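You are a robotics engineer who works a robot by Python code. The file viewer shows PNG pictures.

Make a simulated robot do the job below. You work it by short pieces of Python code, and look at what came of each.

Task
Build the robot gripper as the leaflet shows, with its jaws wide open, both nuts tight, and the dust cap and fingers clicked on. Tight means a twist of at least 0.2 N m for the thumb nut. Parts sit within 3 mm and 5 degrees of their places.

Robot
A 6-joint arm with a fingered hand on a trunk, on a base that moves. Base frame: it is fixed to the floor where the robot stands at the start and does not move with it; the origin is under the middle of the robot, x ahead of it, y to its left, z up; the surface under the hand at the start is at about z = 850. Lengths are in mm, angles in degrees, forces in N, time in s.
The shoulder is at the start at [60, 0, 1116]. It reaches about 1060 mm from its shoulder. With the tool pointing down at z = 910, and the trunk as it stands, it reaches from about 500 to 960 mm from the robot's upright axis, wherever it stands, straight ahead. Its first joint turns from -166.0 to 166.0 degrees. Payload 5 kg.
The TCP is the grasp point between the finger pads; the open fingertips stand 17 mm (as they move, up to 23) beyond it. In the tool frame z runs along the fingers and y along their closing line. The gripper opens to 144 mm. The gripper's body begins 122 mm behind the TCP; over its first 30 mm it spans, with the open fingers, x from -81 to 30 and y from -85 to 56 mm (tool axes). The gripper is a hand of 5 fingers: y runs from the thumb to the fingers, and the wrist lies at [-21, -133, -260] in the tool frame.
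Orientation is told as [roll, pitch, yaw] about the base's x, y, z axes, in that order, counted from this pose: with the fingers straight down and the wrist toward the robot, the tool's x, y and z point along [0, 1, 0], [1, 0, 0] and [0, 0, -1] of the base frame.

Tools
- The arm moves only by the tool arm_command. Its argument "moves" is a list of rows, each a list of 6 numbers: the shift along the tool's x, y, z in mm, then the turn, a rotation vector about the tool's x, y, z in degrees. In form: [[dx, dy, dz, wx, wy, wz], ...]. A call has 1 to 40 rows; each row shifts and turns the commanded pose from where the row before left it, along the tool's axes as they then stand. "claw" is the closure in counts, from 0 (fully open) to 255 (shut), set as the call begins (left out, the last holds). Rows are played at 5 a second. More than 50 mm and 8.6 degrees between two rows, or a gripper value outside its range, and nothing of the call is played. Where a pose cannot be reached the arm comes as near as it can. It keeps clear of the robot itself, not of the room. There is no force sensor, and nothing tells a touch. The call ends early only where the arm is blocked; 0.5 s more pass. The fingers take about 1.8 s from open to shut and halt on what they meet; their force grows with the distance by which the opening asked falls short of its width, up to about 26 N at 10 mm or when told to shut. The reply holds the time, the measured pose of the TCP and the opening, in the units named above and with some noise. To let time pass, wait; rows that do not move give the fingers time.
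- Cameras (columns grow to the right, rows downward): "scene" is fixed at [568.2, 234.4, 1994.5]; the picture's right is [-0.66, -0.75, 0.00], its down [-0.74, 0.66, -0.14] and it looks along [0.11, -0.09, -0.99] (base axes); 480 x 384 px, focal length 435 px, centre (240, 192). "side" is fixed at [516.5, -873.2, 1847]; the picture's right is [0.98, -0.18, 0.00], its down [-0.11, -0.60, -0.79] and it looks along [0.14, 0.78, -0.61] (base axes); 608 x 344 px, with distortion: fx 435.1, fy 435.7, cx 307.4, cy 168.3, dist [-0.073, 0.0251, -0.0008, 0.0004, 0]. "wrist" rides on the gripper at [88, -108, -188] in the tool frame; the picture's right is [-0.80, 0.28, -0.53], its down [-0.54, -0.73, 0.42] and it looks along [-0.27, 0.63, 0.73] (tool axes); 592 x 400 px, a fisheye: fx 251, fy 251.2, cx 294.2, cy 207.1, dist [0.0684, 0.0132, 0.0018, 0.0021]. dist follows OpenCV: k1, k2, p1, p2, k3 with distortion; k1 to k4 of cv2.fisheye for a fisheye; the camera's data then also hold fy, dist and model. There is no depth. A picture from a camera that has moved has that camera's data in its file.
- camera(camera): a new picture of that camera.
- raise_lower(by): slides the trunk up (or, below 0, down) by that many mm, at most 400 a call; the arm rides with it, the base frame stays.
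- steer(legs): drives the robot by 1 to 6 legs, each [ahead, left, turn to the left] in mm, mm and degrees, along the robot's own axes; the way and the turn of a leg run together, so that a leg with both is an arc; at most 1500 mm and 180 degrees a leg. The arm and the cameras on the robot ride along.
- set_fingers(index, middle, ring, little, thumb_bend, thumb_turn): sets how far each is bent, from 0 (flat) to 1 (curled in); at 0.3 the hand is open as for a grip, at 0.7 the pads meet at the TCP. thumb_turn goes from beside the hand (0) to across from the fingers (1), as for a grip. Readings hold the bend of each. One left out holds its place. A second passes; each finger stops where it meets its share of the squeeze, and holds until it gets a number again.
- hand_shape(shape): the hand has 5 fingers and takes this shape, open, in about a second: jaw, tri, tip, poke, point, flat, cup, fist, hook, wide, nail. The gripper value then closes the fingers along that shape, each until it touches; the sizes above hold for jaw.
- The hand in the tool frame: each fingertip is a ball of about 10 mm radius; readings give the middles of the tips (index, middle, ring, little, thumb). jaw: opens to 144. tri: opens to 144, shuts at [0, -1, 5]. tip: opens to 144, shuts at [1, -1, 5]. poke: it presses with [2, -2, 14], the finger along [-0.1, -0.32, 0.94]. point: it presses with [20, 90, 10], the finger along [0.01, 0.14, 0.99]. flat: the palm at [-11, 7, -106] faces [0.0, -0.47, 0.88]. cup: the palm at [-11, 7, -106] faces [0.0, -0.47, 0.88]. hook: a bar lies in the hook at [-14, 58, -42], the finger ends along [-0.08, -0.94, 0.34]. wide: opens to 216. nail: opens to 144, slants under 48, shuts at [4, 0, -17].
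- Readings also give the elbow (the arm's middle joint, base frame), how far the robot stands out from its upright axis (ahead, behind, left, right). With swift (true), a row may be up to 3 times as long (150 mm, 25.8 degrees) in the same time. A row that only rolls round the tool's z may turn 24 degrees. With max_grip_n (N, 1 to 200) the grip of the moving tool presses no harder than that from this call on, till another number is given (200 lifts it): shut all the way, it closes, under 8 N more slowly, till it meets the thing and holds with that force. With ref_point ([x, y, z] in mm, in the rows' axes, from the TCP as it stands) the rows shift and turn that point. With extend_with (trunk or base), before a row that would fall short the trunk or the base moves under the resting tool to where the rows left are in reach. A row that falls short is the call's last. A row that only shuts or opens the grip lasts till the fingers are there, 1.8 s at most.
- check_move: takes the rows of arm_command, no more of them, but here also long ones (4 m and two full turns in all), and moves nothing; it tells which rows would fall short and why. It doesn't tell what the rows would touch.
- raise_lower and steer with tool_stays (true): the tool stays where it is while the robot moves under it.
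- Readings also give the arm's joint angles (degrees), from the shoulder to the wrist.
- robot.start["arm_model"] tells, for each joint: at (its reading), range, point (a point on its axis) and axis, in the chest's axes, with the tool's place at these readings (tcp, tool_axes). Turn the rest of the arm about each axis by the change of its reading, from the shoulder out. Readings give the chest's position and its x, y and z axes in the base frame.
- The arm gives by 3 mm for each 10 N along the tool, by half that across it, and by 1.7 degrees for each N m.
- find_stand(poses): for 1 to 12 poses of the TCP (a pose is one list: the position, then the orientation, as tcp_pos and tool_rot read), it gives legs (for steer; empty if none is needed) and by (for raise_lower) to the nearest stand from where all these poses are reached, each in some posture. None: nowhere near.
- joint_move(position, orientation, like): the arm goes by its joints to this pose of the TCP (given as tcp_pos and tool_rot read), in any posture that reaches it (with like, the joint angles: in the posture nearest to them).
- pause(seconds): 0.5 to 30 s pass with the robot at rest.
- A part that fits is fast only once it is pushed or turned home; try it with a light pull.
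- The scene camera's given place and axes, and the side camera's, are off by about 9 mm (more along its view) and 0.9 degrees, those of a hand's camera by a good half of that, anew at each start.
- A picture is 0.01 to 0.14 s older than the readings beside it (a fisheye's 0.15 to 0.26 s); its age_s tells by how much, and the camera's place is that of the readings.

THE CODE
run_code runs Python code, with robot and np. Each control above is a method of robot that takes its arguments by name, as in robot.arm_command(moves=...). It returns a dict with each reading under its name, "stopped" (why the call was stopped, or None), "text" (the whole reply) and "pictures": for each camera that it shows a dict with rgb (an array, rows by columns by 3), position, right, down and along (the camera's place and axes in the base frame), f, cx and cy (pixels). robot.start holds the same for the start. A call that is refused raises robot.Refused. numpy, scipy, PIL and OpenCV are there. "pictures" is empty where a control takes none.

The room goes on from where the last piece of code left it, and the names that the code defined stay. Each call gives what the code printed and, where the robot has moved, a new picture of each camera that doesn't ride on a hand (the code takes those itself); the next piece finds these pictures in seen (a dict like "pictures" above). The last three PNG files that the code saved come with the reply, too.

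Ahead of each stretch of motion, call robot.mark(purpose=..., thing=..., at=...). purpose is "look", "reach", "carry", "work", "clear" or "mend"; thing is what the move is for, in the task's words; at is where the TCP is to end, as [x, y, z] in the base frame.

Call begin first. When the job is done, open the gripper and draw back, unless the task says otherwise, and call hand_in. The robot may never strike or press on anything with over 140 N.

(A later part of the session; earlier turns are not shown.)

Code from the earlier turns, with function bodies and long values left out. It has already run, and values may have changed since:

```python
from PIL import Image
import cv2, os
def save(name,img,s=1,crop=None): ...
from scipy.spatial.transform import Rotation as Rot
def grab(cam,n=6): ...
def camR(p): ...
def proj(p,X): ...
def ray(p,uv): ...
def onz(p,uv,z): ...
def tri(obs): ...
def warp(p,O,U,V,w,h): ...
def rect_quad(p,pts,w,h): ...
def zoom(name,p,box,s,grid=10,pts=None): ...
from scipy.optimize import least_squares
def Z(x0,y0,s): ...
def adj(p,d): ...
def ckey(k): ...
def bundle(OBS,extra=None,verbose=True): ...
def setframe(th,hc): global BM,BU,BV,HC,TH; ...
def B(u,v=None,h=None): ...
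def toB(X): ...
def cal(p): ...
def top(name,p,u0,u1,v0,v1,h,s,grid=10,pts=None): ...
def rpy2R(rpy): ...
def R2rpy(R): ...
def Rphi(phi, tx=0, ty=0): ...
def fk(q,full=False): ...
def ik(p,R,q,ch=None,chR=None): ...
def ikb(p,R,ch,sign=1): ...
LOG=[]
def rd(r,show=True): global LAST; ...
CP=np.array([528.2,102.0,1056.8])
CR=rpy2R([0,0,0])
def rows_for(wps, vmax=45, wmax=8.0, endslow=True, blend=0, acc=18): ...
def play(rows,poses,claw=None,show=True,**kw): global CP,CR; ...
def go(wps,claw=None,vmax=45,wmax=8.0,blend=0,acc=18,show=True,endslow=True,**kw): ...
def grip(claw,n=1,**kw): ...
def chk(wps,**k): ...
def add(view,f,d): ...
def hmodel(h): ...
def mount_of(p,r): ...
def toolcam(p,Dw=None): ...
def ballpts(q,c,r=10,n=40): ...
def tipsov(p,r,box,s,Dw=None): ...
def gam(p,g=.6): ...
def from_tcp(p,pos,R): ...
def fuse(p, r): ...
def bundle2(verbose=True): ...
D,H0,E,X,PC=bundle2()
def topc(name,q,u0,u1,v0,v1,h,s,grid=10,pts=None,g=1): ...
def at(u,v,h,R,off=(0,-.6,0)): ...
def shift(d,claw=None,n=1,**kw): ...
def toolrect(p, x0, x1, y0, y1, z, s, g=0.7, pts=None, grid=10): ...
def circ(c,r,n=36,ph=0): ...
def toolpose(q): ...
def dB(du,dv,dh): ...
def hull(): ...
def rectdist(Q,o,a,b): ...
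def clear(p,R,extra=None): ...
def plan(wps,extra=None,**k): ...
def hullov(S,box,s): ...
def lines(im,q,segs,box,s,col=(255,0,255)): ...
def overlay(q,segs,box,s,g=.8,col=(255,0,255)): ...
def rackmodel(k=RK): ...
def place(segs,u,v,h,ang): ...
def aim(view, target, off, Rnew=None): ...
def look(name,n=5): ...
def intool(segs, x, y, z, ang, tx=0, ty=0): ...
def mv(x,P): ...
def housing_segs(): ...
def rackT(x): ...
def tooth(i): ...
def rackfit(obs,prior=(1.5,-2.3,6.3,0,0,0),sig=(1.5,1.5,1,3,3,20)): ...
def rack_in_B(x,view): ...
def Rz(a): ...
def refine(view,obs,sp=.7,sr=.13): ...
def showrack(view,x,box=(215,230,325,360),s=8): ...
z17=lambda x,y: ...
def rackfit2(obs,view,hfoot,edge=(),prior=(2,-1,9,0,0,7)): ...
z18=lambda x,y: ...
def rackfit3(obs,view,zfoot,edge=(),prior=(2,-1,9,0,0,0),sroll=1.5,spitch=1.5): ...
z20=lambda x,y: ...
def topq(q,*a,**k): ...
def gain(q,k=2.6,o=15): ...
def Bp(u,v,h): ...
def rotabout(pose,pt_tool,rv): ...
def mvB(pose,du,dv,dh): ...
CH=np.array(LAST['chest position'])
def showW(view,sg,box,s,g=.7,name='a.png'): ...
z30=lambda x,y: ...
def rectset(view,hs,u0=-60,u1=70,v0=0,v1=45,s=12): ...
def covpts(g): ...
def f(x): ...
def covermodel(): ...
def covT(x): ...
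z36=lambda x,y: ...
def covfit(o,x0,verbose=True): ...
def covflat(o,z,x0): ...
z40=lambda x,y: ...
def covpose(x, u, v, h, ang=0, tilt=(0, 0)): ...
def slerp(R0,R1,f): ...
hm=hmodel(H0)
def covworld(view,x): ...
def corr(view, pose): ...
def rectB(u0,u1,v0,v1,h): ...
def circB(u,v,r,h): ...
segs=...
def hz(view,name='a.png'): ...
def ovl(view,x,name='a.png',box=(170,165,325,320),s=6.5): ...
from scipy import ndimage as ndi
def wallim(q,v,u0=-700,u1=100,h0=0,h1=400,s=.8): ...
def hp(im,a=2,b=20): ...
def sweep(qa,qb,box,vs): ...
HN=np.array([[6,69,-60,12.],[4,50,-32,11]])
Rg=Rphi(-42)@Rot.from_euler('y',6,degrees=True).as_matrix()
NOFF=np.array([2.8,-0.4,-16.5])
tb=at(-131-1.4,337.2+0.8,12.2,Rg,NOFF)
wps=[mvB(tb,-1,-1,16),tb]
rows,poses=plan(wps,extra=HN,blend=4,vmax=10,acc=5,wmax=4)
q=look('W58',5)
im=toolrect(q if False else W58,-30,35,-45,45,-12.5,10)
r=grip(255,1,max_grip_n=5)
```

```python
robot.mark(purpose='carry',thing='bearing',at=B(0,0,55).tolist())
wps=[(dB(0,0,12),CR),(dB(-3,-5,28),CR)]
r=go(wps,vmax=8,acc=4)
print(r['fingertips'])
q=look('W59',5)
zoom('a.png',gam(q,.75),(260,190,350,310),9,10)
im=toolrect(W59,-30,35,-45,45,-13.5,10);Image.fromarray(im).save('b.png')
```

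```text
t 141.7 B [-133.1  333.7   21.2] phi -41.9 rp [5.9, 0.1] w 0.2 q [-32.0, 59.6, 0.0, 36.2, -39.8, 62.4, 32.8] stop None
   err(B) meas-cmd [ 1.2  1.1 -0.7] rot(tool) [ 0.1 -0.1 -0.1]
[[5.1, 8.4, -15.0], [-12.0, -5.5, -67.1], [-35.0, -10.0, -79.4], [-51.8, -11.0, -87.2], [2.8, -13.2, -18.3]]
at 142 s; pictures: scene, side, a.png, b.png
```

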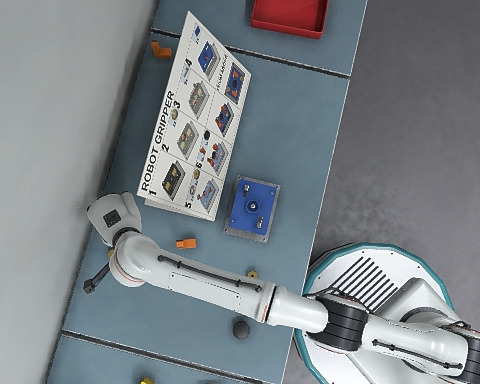

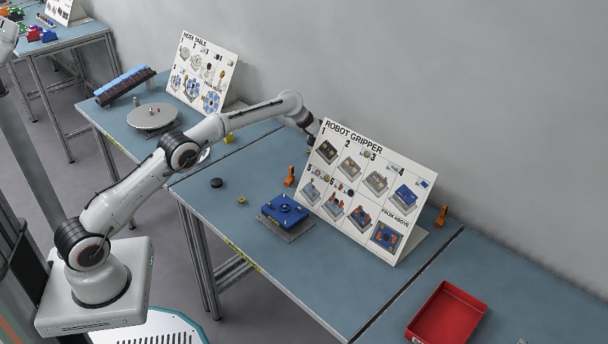

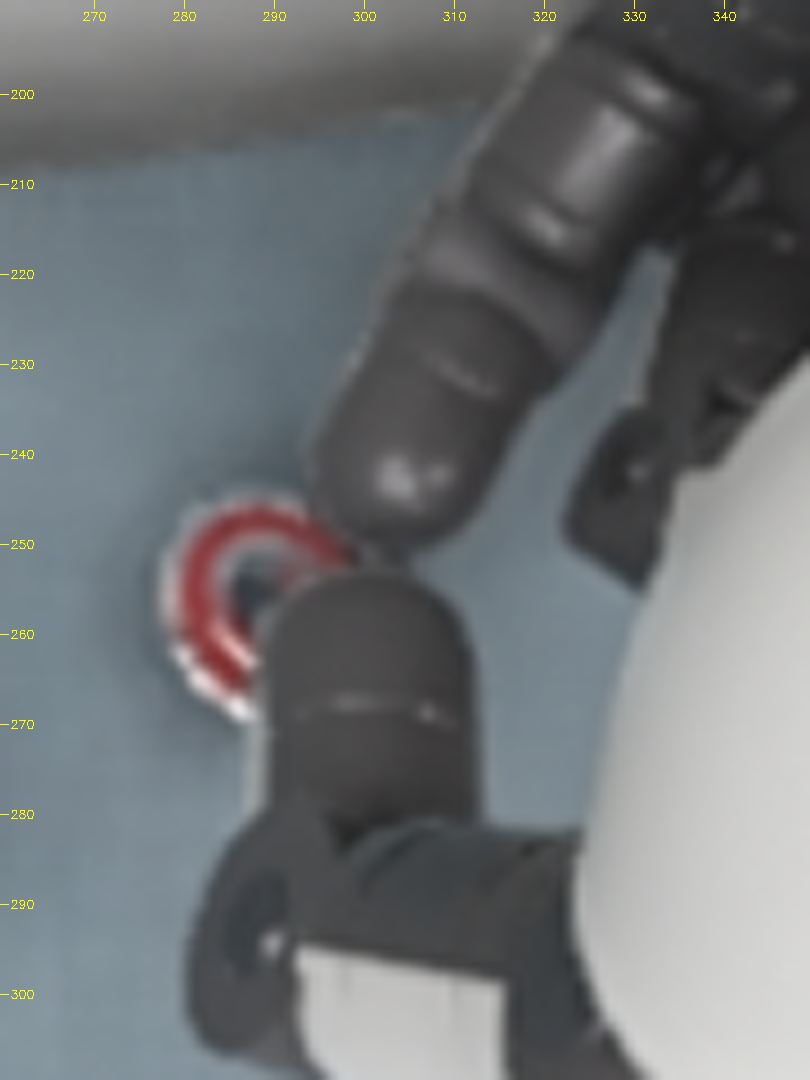

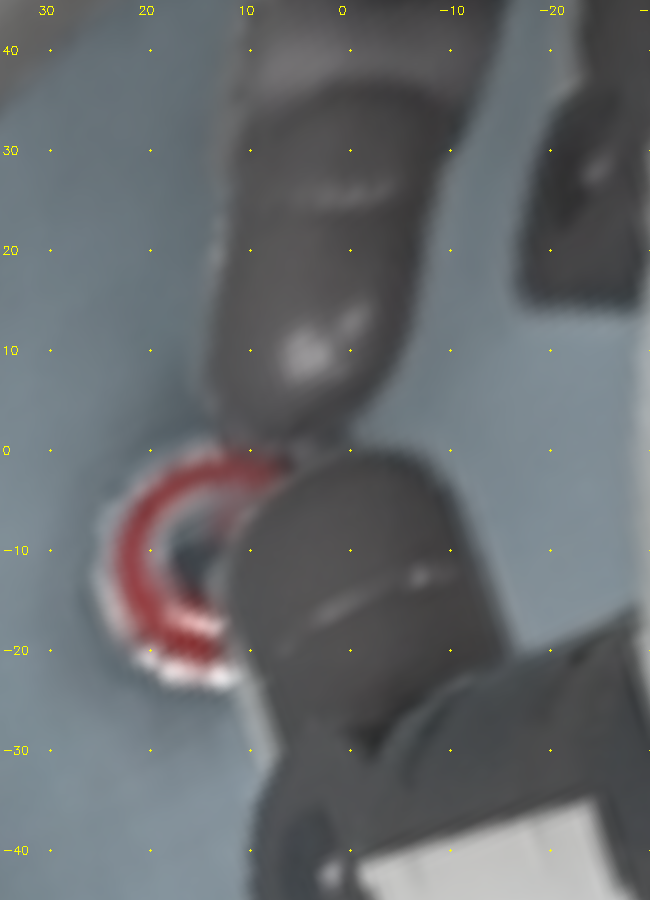

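```python
ims=[topc(None,PC[v],-155,-105,312,362,8.0,10,10,g=.75) for v in ('W57','W58','W59')]
Image.fromarray(np.hstack(ims)).save('a.png')
for L in LOG:
    if 'time' in L and L.get('shape') in('nail','tri') and L['time']<110:
        f=np.array(L['fingertips']);print(L['time'],L['shape'],toB(np.array(L['tcp_pos'])),L['gripper_width'],f[0],f[1],f[4],L['bend'])
```

```text
69.0 nail [-304.   234.9  111. ] 137.0 [ 0.5 80.4  3.4] [-12.3  -5.  -66.5] [ -0.1 -81.2   2.5] [0.3, 0.93, 0.95, 0.96, 0.33, 0.98]
81.7 nail [-314.9  257.3   39.9] 51.7 [  2.2  33.4 -15.1] [-12.3  -5.  -66.5] [  0.8 -37.1 -14.6] [0.65, 0.93, 0.95, 0.96, 0.48, 1.0]
83.2 nail [-316.4  261.2    0.3] 45.2 [  1.9  34.1 -16.2] [-12.3  -5.  -66.5] [  2.3 -36.4 -16.7] [0.66, 0.93, 0.95, 0.96, 0.48, 1.0]
83.8 nail [-317.6  261.2   -1.2] 45.3 [  2.1  34.2 -17.5] [-12.3  -5.  -66.5] [  2.3 -36.4 -16.7] [0.67, 0.93, 0.95, 0.96, 0.48, 1.0]
85.5 nail [-317.6  261.    -1.3] 28.9 [  4.2  22.9 -16.8] [-11.8  -5.6 -75. ] [  2.2 -28.1 -17.1] [0.72, 0.97, 0.99, 1.0, 0.48, 1.0]
86.7 nail [-317.7  261.3   23.1] 26.1 [  2.3  22.1 -16.6] [-11.5  -3.1 -82.8] [  3.  -26.7 -18.4] [0.72, 1.0, 1.0, 1.0, 0.48, 1.0]
87.6 nail [-317.7  262.     8.8] 26.3 [  2.3  22.1 -16.6] [-11.5  -3.1 -82.8] [  1.7 -26.9 -18.3] [0.72, 1.0, 1.0, 1.0, 0.48, 1.0]
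89.1 nail [-317.2  262.5    5. ] 53.3 [  1.3  36.8 -11.4] [-11.8  -6.6 -67.4] [  0.2 -37.7 -11.2] [0.62, 0.93, 0.96, 0.98, 0.48, 1.0]
90.5 nail [-317.9  260.2   59.8] 53.5 [  1.3  36.8 -11.4] [-12.5  -5.2 -66.9] [  0.7 -38.9 -11.8] [0.62, 0.93, 0.95, 0.96, 0.48, 1.0]
91.4 tri [-317.8  260.3   59.6] 131.8 [11.  78.2  6.2] [-11.8  74.    4.6] [  2.2 -81.2   2.9] [0.32, 0.35, 0.95, 0.96, 0.33, 0.97]
92.8 tri [-318.6  259.4   44.5] 69.3 [11.7 43.5  6. ] [-12.1  41.4   5.5] [ -0.3 -44.1   3.8] [0.51, 0.53, 0.95, 0.96, 0.5, 1.0]
94.4 tri [-322.1  257.6   22.3] 51.0 [12.3 37.8  6.2] [-12.   37.1   6.5] [  0.4 -37.    5. ] [0.55, 0.55, 0.95, 0.96, 0.56, 1.0]
96.1 tri [-324.   257.7   21.9] 25.8 [13.3 20.3  5.8] [-12.6  23.8   6.3] [ -0.2 -24.5   4.6] [0.64, 0.62, 0.98, 1.0, 0.63, 1.0]
97.4 tri [-322.1  257.8   44.4] 12.9 [13.7 15.1  5.3] [-12.   16.8   6.8] [  0.2 -17.3   3.5] [0.67, 0.66, 0.95, 0.97, 0.66, 1.0]
99.7 tri [-322.3  255.2   21.7] 48.5 [13.1 34.3  4.8] [-12.2  34.8   6.3] [  0.5 -35.9   3.8] [0.56, 0.56, 0.95, 0.96, 0.57, 1.0]
101.6 tri [-321.3  254.1   23.4] 25.3 [12.8 25.8  6.1] [-12.5  27.1   6.8] [ -0.7 -25.4   4.9] [0.61, 0.6, 0.95, 0.96, 0.64, 1.0]
103.3 tri [-322.2  256.3   27.7] 26.6 [11.5 21.1  5.3] [-12.   23.9   4.9] [ -0.4 -18.3   3. ] [0.64, 0.63, 1.0, 1.0, 0.64, 1.0]
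104.8 tri [-321.3  254.    22.5] 48.4 [11.8 34.1  4.8] [-12.9  34.3   5.5] [  0.1 -35.2   3.7] [0.57, 0.57, 0.95, 0.96, 0.56, 1.0]
105.5 tri [-320.9  255.5   22.3] 36.1 [11.6 27.7  5.2] [-13.4  25.5   6. ] [  0.6 -29.6   4. ] [0.6, 0.61, 0.95, 0.96, 0.59, 1.0]
109.0 tri [-368.9   80.    22.8] 28.9 [11.5 26.   6. ] [-11.4  28.7   5.5] [  0.3 -20.4   4.7] [0.61, 0.6, 1.0, 1.0, 0.63, 1.0]
at 142 s; pictures: a.png
```

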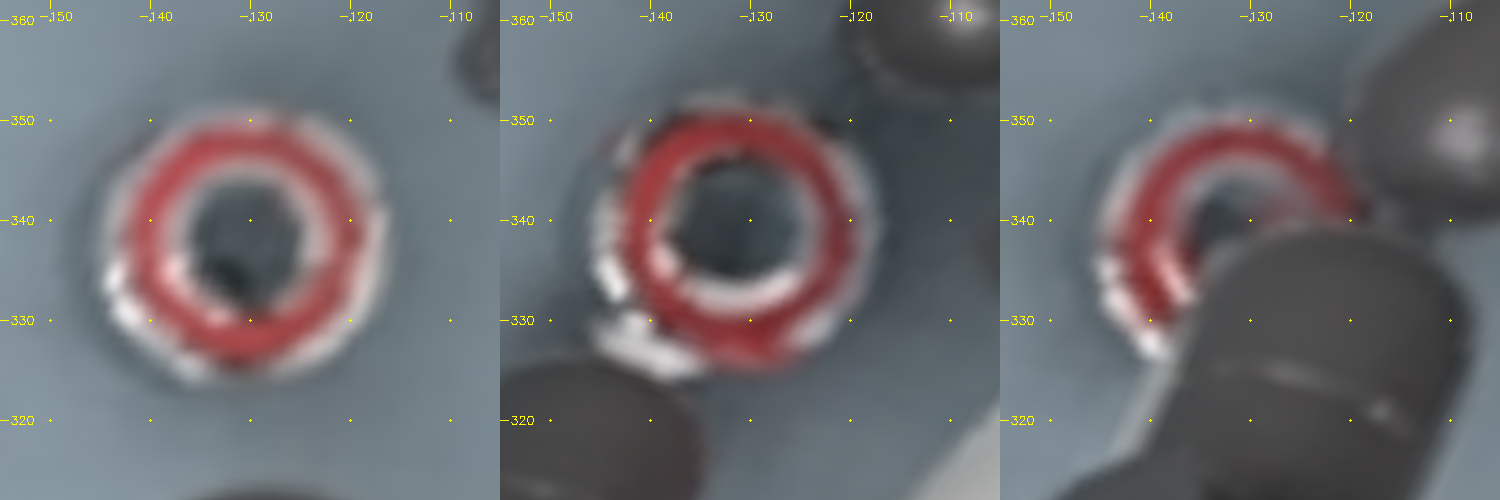

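```python
def cyl(u,v,r,h0,h1): return [circB(u,v,r,h0),circB(u,v,r,h1)]
ims=[]
for v in ('W45','W57','W58'):
    q=PC[v];c=proj(q,B(-131,337.8,5));w=14 if v=='W45' else 20;s=int(480/(2*w))
    box=(int(c[0])-w,int(c[1])-w,int(c[0])+w,int(c[1])+w)
    a=zoom(None,gam(q,.7),box,480/(2*w),10);b=lines(a.copy(),q,cyl(-131,337.8,14,0,8),np.array(box),480/(2*w))
    ims.append(np.vstack([a[:476,:476],b[:476,:476]]))
Image.fromarray(np.hstack(ims)).save('a.png')
def tipzoom(view,f,box,s=16):
    q=toolcam(globals()[view]);im=zoom(None,gain(q,1.8) if False else gam(q,.5),box,s,10)
    for c in f:
        c=np.array(c,float);o=np.array(q['position']);d=(c-o)/np.linalg.norm(c-o);e1=np.cross(d,[0,0,1]);e1/=np.linalg.norm(e1);e2=np.cross(d,e1)
        t=np.linspace(0,2*np.pi,40)[:,None];im=lines(im,q,[c+10*(np.cos(t)*e1+np.sin(t)*e2)],np.array(box),s)
    return im
a=tipzoom('W57',[[2.3,30.3,-16.2],[2.2,-31.1,-16.9]],(280,212,330,292),12)
b=tipzoom('W59',[[5.1,8.4,-15],[2.8,-13.2,-18.3]],(280,212,330,292),12)
Image.fromarray(np.hstack([a,b])).save('b.png')
```

```text
at 142 s; pictures: a.png, b.png
```

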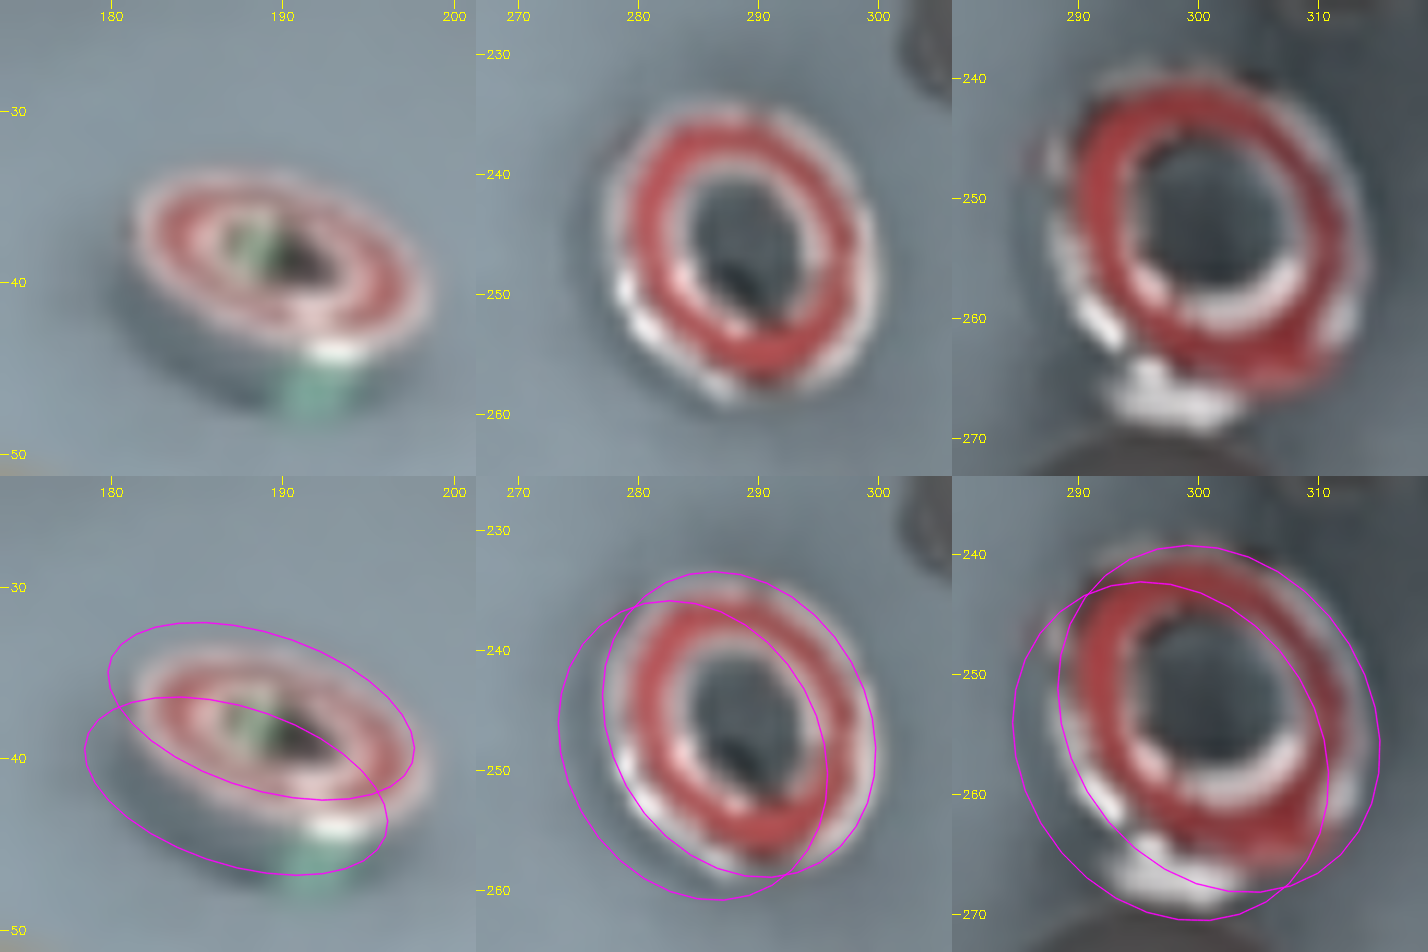

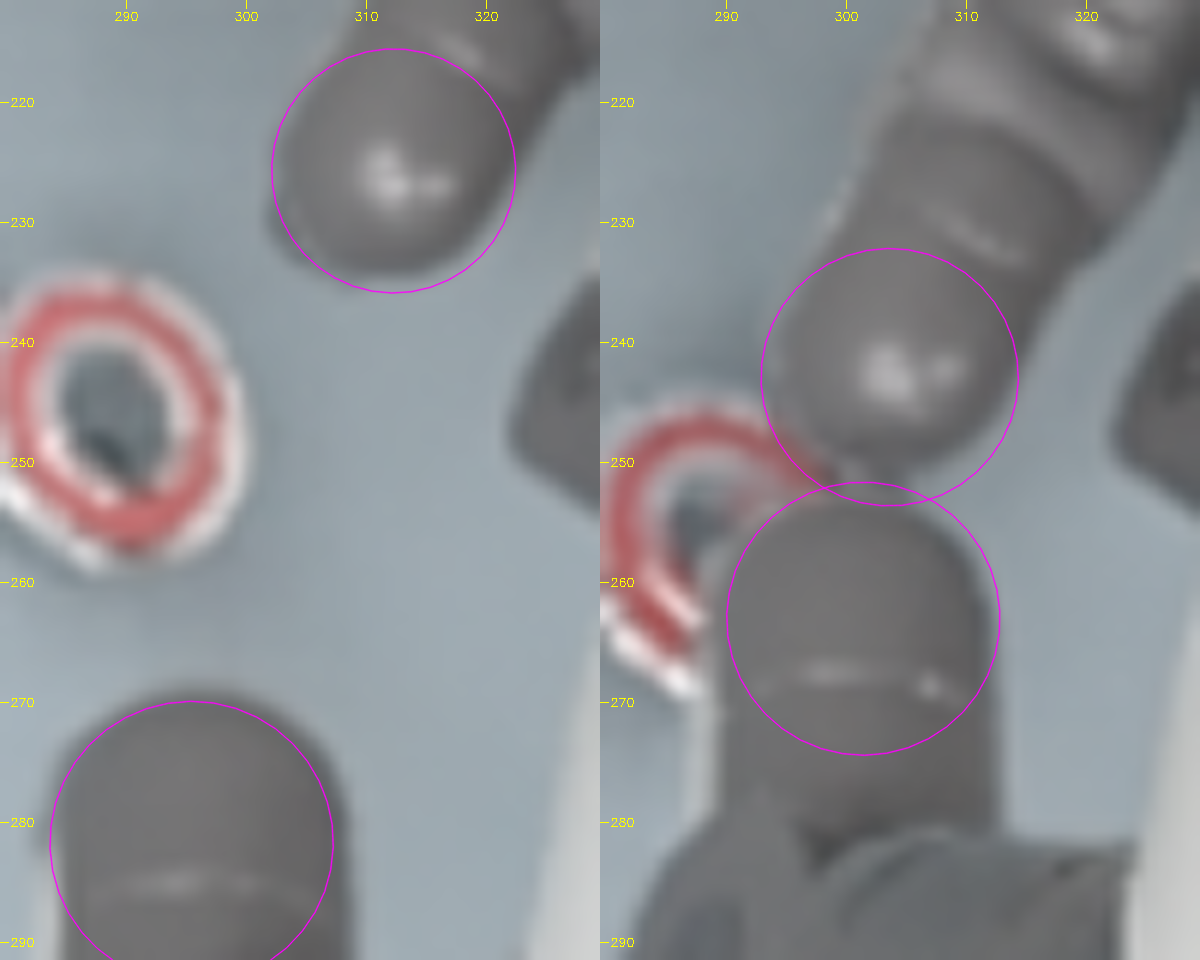

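```python
robot.mark(purpose='mend',thing='bearing',at=B(-131,337,-7).tolist())
tb=at(-131.1-1.3,338.0-0.6,9.6,Rg,np.array([3.2,-1.2,-16.5]))
print(toB(tb[0]))
rows,poses=rows_for([mvB(tb,0,0,22),tb],vmax=8,acc=4,blend=2)
r=play(rows,poses,claw=185,max_grip_n=7)
print(r['fingertips'])
r=grip(255,5,max_grip_n=7)
```

```text
[-130.5  337.3   -7.1]
t 143.2 B [-129.4  338.2   -6.8] phi -42.0 rp [6.0, 0.1] w 39.6 q [-31.8, 61.4, 0.0, 36.7, -39.6, 59.6, 34.7] stop None
   err(B) meas-cmd [1.1 0.9 0.3] rot(tool) [ 0.1 -0.  -0. ]
[[2.0, 29.2, -15.2], [-12.3, -4.9, -66.8], [-35.0, -10.0, -79.4], [-51.8, -11.0, -87.2], [2.1, -31.5, -17.8]]
t 144.7 B [-129.6  337.6   -7.2] phi -41.9 rp [5.9, 0.1] w 22.5 q [-31.8, 61.5, 0.0, 36.7, -39.6, 59.7, 34.6] stop None
   err(B) meas-cmd [ 0.9  0.3 -0.1] rot(tool) [ 0.1 -0.1 -0.1]
   tips [4.7, 19.2, -15.9] [2.7, -24.0, -18.2] bend [0.73, 0.95, 0.97, 0.98, 0.48, 1.0]
at 145 s; pictures: scene, side
```

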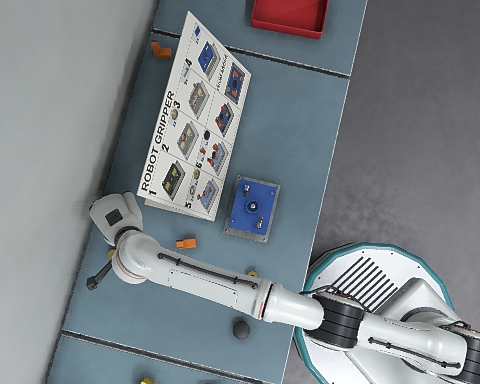

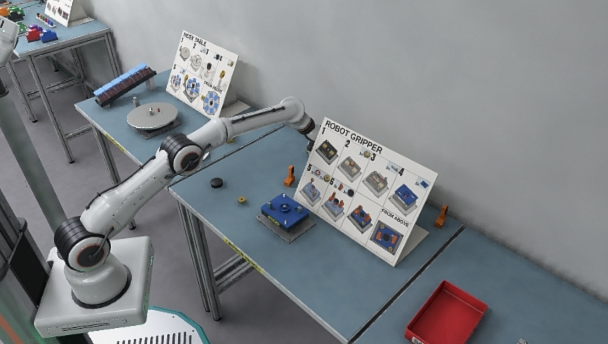

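```python
q=look('W60',4)
a=zoom(None,gam(q,.6),(275,210,335,295),10,10)
robot.mark(purpose='carry',thing='bearing',at=B(0,0,55).tolist())
dz=[1.2,1.2,1.2,1.4,2,3,4]
rows=[];poses=[];p=CP.copy()
for d in dz:
    p=p+np.array([0,0,d]);rows.append([float(x) for x in np.r_[CR.T@np.array([0,0,d]),0,0,0]]);poses.append((p.copy(),CR))
r=play(rows,poses)
print(r['fingertips'])
q=look('W61',5)
b=zoom(None,gam(q,.6),(275,210,335,295),10,10)
Image.fromarray(np.hstack([a,b])).save('a.png')
```

```text
t 146.5 B [-129.7  336.8    5.8] phi -41.9 rp [5.9, 0.2] w 18.6 q [-31.7, 61.2, 0.0, 35.3, -39.6, 61.5, 33.1] stop None
   err(B) meas-cmd [ 0.8 -0.5 -1.1] rot(tool) [ 0.2 -0.1 -0.1]
[[4.0, 18.0, -16.1], [-12.8, -4.0, -77.6], [-35.2, -8.4, -88.9], [-51.8, -8.8, -95.8], [2.6, -24.6, -17.2]]
at 147 s; pictures: scene, side, a.png
```

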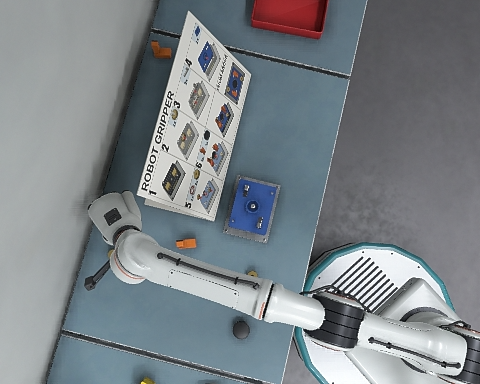

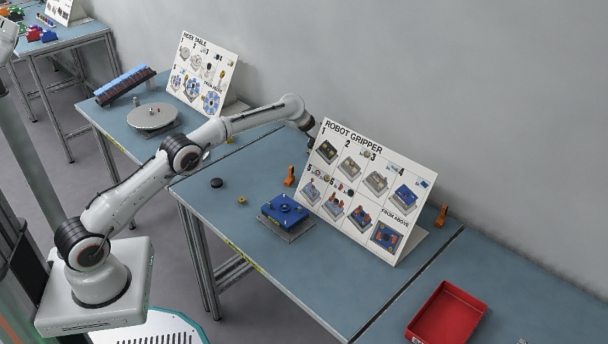

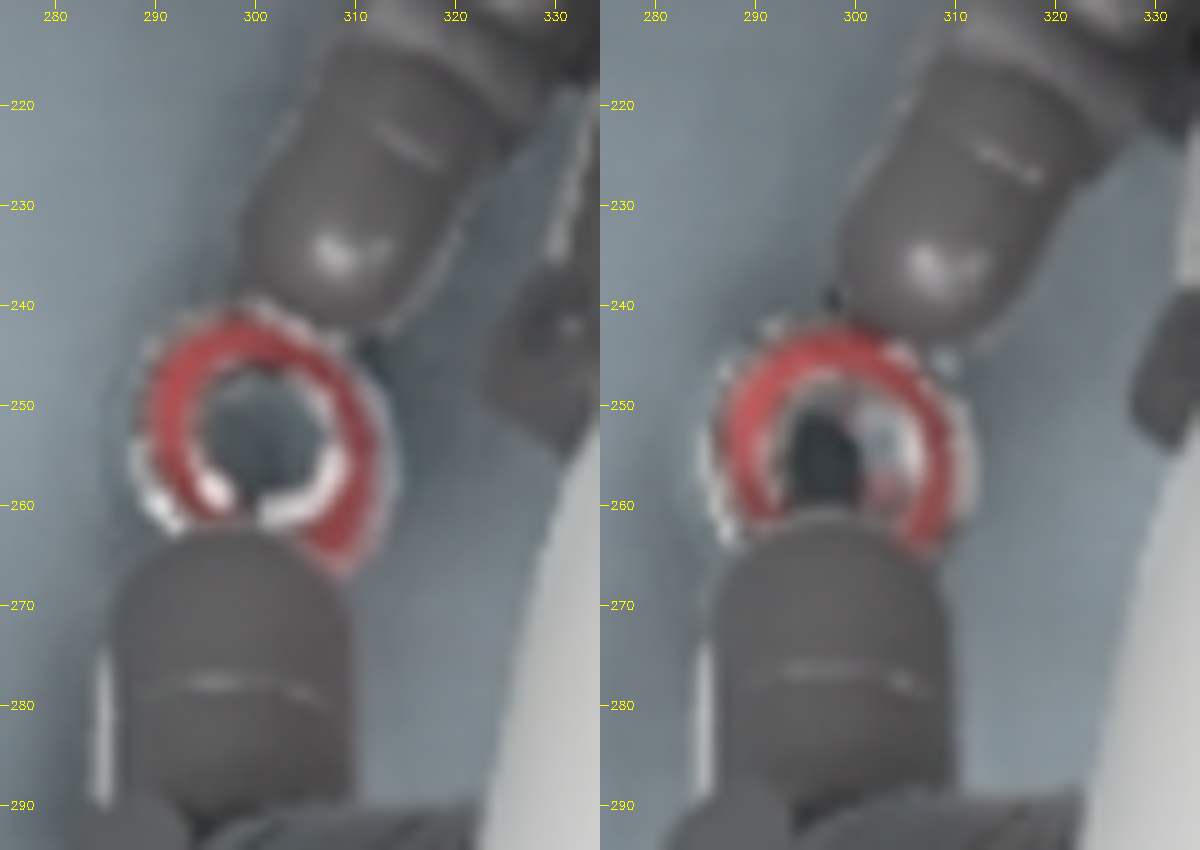

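```python
def rays(q,box):
    x0,y0,x1,y1=box;UV=np.array([(x,y) for y in range(y0,y1) for x in range(x0,x1)],float)
    return UV,np.array([ray(q,uv) for uv in UV])
def redmap(rgb):
    return (rgb[...,0]-.5*(rgb[...,1]+rgb[...,2]))/(rgb.sum(-1)/3+30)
from scipy.special import erf
def ringfit(view,x0,box,mask=None,free=(0,1,2,3,4),name=None,prior=None):
    # x: centre (3), tilt about tool x,y (deg), r_in, r_out
    q=toolcam(globals()[view]);UV,D=rays(q,box);o=np.array(q['position'])
    im=redmap(q['rgb'])[box[1]:box[3],box[0]:box[2]];sh=im.shape;y=np.clip(im.ravel(),-.02,None)
    m=np.ones(len(y),bool) if mask is None else mask(UV)
    x0=np.array(x0,float);free=list(free)
    def model(f):
        x=x0.copy();x[free]=f[:len(free)]
        n=Rot.from_rotvec(np.radians([x[3],x[4],0])).apply([0,0,1.])
        P=o+D*(((x[:3]-o)@n)/(D@n))[:,None];rr=np.linalg.norm(P-x[:3],axis=1)
        a=.25*(1+erf((rr-x[5])/.5))*(1+erf((x[6]-rr)/.5))
        return x,f[-2]*ndi.gaussian_filter(a.reshape(sh),abs(f[-1])).ravel()
    def res(f):
        x,a=model(f);e=((a-y)[m])/.06
        return e if prior is None else np.r_[e,prior(x)]
    s=least_squares(res,np.r_[x0[free],.6,.8],loss='soft_l1');x,a=model(s.x)
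    print(view,x.round(2).tolist(),'sd',np.sqrt(np.diag(np.linalg.pinv(s.jac.T@s.jac))).round(2).tolist(),'cost %.0f'%s.cost)
    return x,np.hstack([y.reshape(sh),(a*m).reshape(sh)])
box=(280,234,320,274)
x58,i58=ringfit('W58',[3.3,-1,-14,0,-6,8.2,11.5],box,mask=lambda U:~((U[:,0]>302)&(U[:,1]>260)),free=(0,1,5,6))
x58b,_=ringfit('W58',x58,box,mask=lambda U:~((U[:,0]>302)&(U[:,1]>260)))
thumb=lambda U:(np.hypot(U[:,0]-297.5,U[:,1]-273)>14.3)&(U[:,1]<273)
x60,i60=ringfit('W60',x58,box,mask=lambda U:thumb(U)&~((U[:,0]>302)&(U[:,1]>259)))
x61,i61=ringfit('W61',x58+[0,0,3,0,0,0,0],box,mask=lambda U:thumb(U)&(np.hypot(U[:,0]-299.5,U[:,1]-255)>6.3))
Image.fromarray(cv2.resize(np.clip(np.vstack([i58,i60,i61])*350,0,255).astype(np.uint8),None,fx=8,fy=8,interpolation=cv2.INTER_NEAREST)).save('a.png')
```

```text
W58 [3.91, -1.23, -14.0, 0.0, -6.0, 8.49, 11.37] sd [0.04, 0.03, 0.17, 0.15, 0.11, 0.09] cost 407
W58 [5.65, -3.52, -17.58, 1.98, -3.08, 8.49, 11.37] sd [0.39, 0.5, 0.79, 0.54, 0.43, 0.01, 0.03] cost 382
W60 [7.85, -8.14, -22.74, 2.33, -1.38, 8.49, 11.37] sd [0.72, 1.02, 1.54, 0.58, 0.88, 0.02, 0.03] cost 265
W61 [9.28, -10.58, -22.11, -7.51, 4.39, 8.49, 11.37] sd [0.88, 1.21, 1.86, 0.57, 1.03, 0.02, 0.03] cost 281
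at 147 s; pictures: a.png
```

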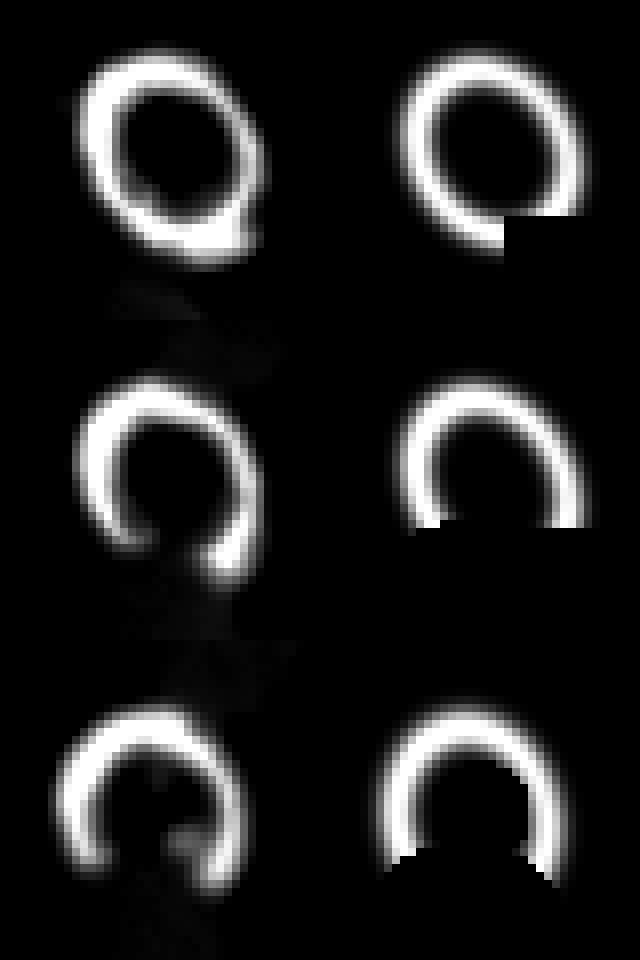

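```python
x58c,_=ringfit('W58',x58,box,mask=lambda U:~((U[:,0]>302)&(U[:,1]>260)),free=(0,1,3,4))
x60,i60=ringfit('W60',[3.5,-2.8,-14,0,-6,8.49,11.37],box,mask=lambda U:thumb(U)&~((U[:,0]>302)&(U[:,1]>259)),free=(0,2,3,4))
x61,i61=ringfit('W61',[3.5,-3.2,-10,0,-6,8.49,11.37],box,mask=lambda U:thumb(U)&(np.hypot(U[:,0]-299.5,U[:,1]-255)>6.3),free=(0,2,3,4))
def bearsegs(x):
    M=Rot.from_rotvec(np.radians([x[3],x[4],0])).as_matrix();out=[]
    for r_,z_ in ((14,0),(14,8),(6.2,0),(6.2,8),(8.5,0),(11.4,0)):
        P=circ((0,0),r_,36);P=np.c_[np.vstack([P,P[:1]]),np.full(37,z_)];out.append(P@M.T+x[:3])
    return out
ims=[]
for v,x in (('W60',x60),('W61',x61)):
    q=toolcam(globals()[v]);bx=(278,232,320,274);a=zoom(None,gam(q,.6),bx,13,10);ims.append(np.vstack([a,lines(a.copy(),q,bearsegs(x),np.array(bx),13,(0,255,0))]))
Image.fromarray(np.hstack(ims)).save('a.png')
```

```text
W58 [3.89, -1.26, -14.0, -0.08, -3.83, 8.49, 11.37] sd [0.04, 0.03, 0.35, 0.44, 0.01, 0.03] cost 393
W60 [4.07, -2.8, -14.7, 1.6, -5.56, 8.49, 11.37] sd [0.07, 0.09, 0.63, 0.59, 0.02, 0.03] cost 281
W61 [3.9, -3.2, -10.76, -7.96, -2.15, 8.49, 11.37] sd [0.05, 0.08, 0.69, 0.54, 0.02, 0.03] cost 301
at 147 s; pictures: a.png
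```

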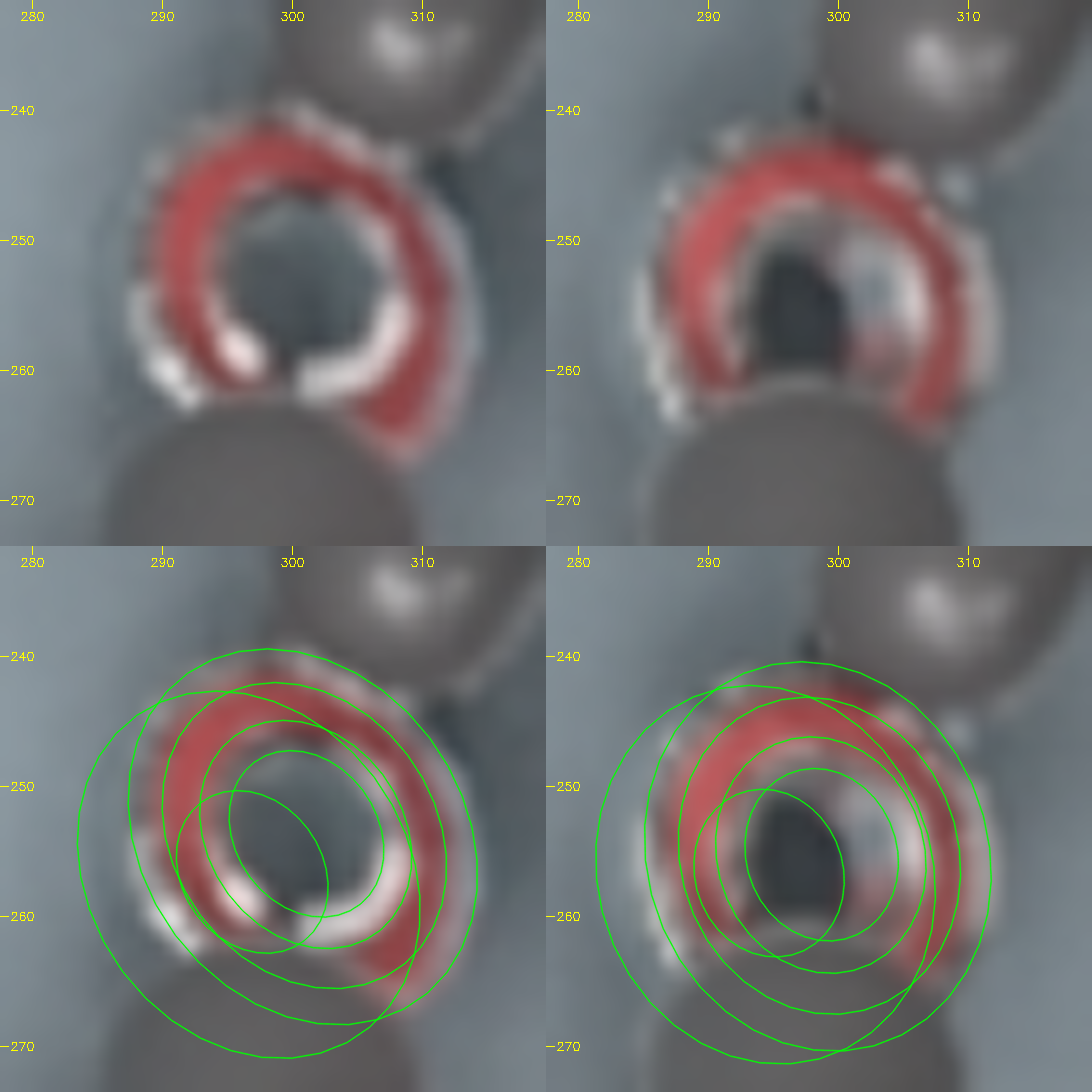

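```python
xb=x61.copy();xb[3]=-8.8;xb[4]=-3.3
def bearpose(x,phi,u,v,h):
    R=Rphi(phi)@Rot.from_rotvec(np.radians([x[3],x[4],0])).as_matrix().T
    return (B(u,v,h)-R@x[:3],R)
tb=bearpose(xb,-10,-1.8,-0.2,87)
print(toB(tb[0]))
wps=[(B(-140,318,35),CR),(B(-195,215,85),slerp(CR,tb[1],.2)),(B(-180,40,100),slerp(CR,tb[1],.6)),(B(-25,0,96),slerp(CR,tb[1],.95)),tb]
rows,poses=plan(wps,extra=HN,blend=25,vmax=34,acc=7)
r=play(rows,poses)
print(r['fingertips'])
q=look('W62',5)
zoom('a.png',gam(q,.7),(170,170,350,340),6,10)
```

```text
[ 1.7  0.7 75.7]
20 rows; leaflet 37 at row 6 [-60.  34. -98.] wall 12 at row 0 [  6.  69. -60.]
   every row is in reach
fingertips at the last pose, as now bent (base frame): [[647.0, 133.0, 938.0], [644.0, 110.0, 1002.0], [652.0, 88.0, 1011.0], [659.0, 72.0, 1018.0], [610.0, 114.0, 946.0]]
t 151.1 B [ 4.8  0.1 75.1] phi -10.2 rp [3.3, 8.8] w 18.1 q [-5.5, 11.6, 0.0, 101.3, 4.5, 49.2, -41.3] stop None
   err(B) meas-cmd [ 3.1 -0.6 -0.6] rot(tool) [-0.   0.   0.4]
[[4.0, 18.0, -16.1], [-12.1, -3.1, -81.9], [-35.9, -7.3, -92.6], [-52.5, -7.8, -99.3], [3.7, -24.0, -16.7]]
at 151 s; pictures: scene, side, a.png
```

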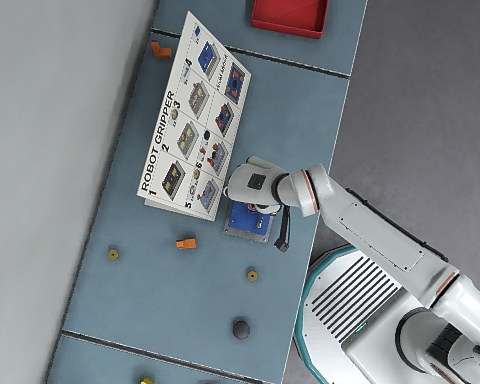

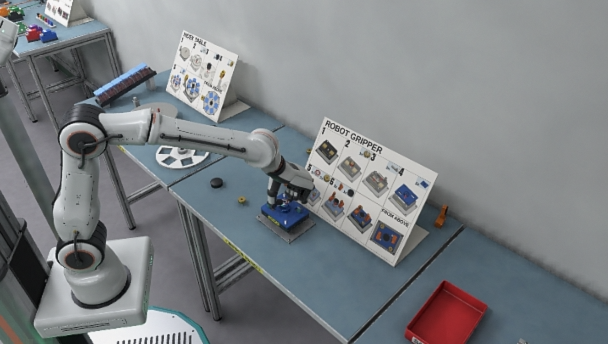

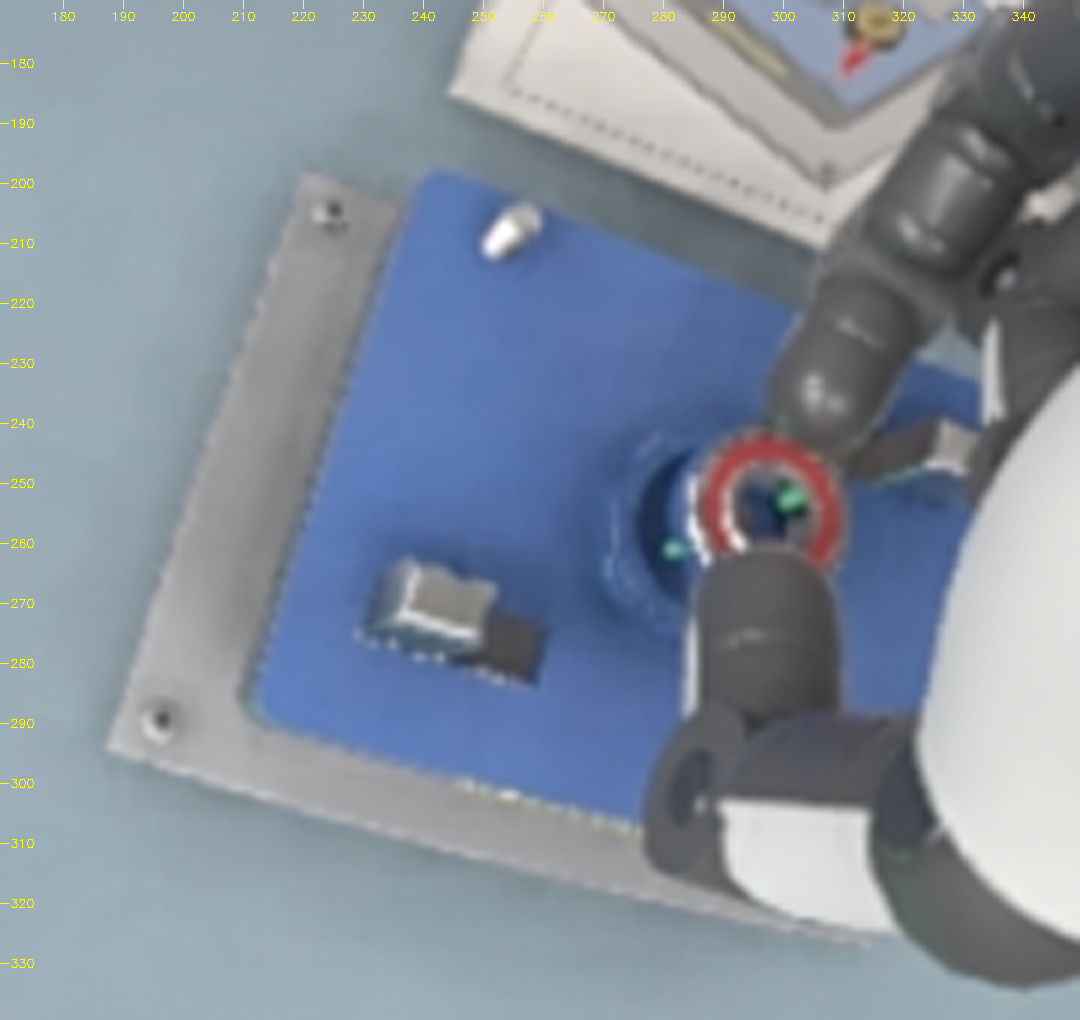

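```python
z=Z(170,170,6)
refine('W62',{'scrLF':z(163,719),'scrLB':z(334,210),'pLF':z(105,748),'pLB':z(304,171),'studB':z(527,217)})
x62,i62=ringfit('W62',[3.8,-3.0,-10,-8,-2,8.49,11.37],box,mask=lambda U:thumb(U),free=(0,2,3,4))
def bearworld(view,x):
    p,R=toolpose(PC[view]);n=R@Rot.from_rotvec(np.radians([x[3],x[4],0])).apply([0,0,1.])
    c=p+R@x[:3];print('top',toB(c),'bottom',toB(c+8*n),'axis',(n@BM).round(3).tolist());return c,n
c,n=bearworld('W62',x62)
q=PC['W62'];p,R=toolpose(q);bx=(265,228,325,282)
im=overlay(q,segs[:3]+[circB(0,0,14.4,61.3),circB(0,0,18.4,61.3)],bx,14,.6)
im=lines(im,q,[p+S@R.T for S in bearsegs(x62)[:4]],np.array(bx),14,(0,255,0));Image.fromarray(im).save('a.png')
sd=grab('side',12);qd=dict(PC['SD']);qd['rgb']=sd['rgb']
bx=(268,180,303,218)
a=zoom(None,gam(qd,.6),bx,16,10);b=overlay(qd,segs[:5]+[circB(0,0,18.4,61.3)],bx,16,.6);b=lines(b,qd,[p+S@R.T for S in bearsegs(x62)[:2]],np.array(bx),16,(0,255,0))
Image.fromarray(np.hstack([a,b])).save('b.png')
```

```text
W62 corr [-1.3  0.5  0.  -0.1 -0.1 -0. ] res 0.57266593287261 tool [ 3.9 -0.3 74.9] cmd [ 1.7  0.7 75.7]
W62 [4.41, -3.0, -10.55, -10.21, -3.75, 8.49, 11.37] sd [0.04, 0.07, 0.63, 0.36, 0.01, 0.02] cost 184
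top [-0.  -1.  86.1] bottom [ 0.  -0.8 78.1] axis [0.011, 0.021, -1.0]
at 151 s; pictures: a.png, b.png
```

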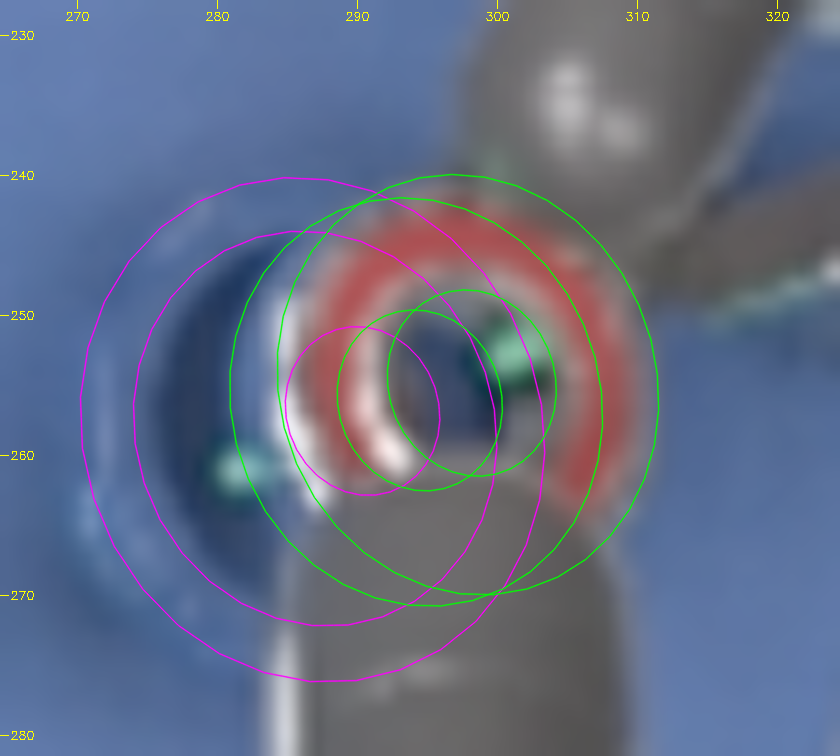

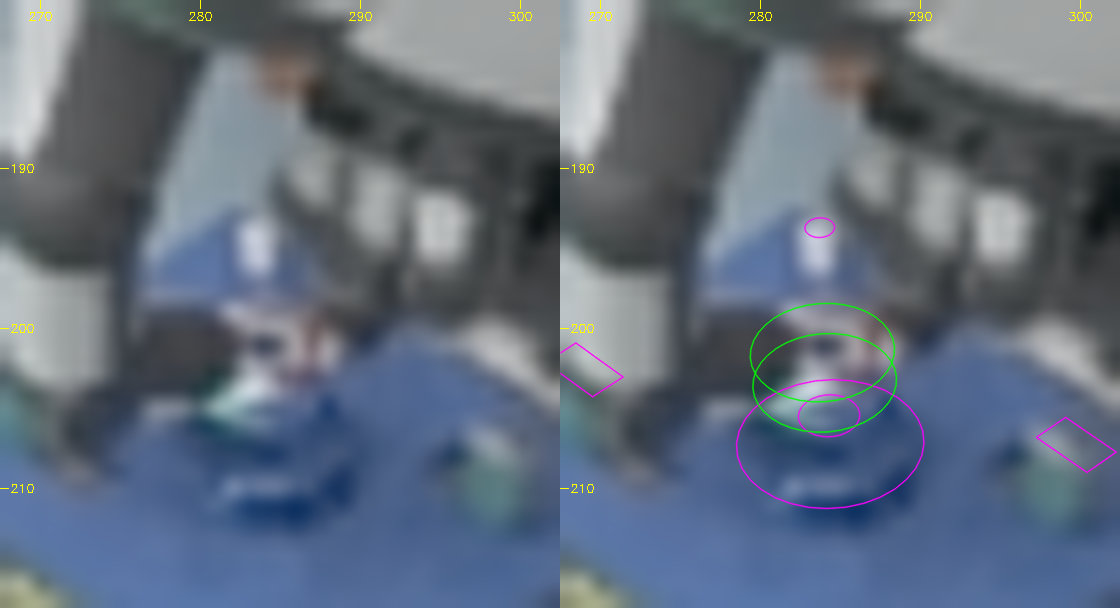

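```python
pose=rotabout((CP,CR),x62[:3]+[0,0,8],[0.8,0.4,0])
r=go([mvB(pose,0,0.8,-8.2)],vmax=4,acc=3)
q=look('W63',6)
def hz2(view,name='a.png',keys=('scrLF','scrLB','studB','pLF')):
    q=PC[view];ims=[];bxs=[]
    for k in keys:
        c=proj(q,hm[k]);print(k,c);x0,y0=int(c[0])-12,int(c[1])-12
        ims.append(zoom(None,gam(q,.8),(x0,y0,x0+24,y0+24),14,5))
    Image.fromarray(np.hstack(ims)).save(name)
hz2('W63')
zoom('b.png',gam(q,.6),(265,228,325,282),14,5)
```

```text
t 152.1 B [ 4.2  1.1 66.1] phi -9.6 rp [3.6, 9.7] w 17.4 q [-5.6, 12.7, 0.0, 100.9, 4.6, 49.5, -41.9] stop None
   err(B) meas-cmd [ 2.6 -0.3 -1.3] rot(tool) [ 0.1 -0.2 -0.1]
scrLF [196.1 288.7]
scrLB [226.4 202.2]
studB [258.8 203.4]
pLF [186.5 293.6]
at 152 s; pictures: scene, side, a.png, b.png
```

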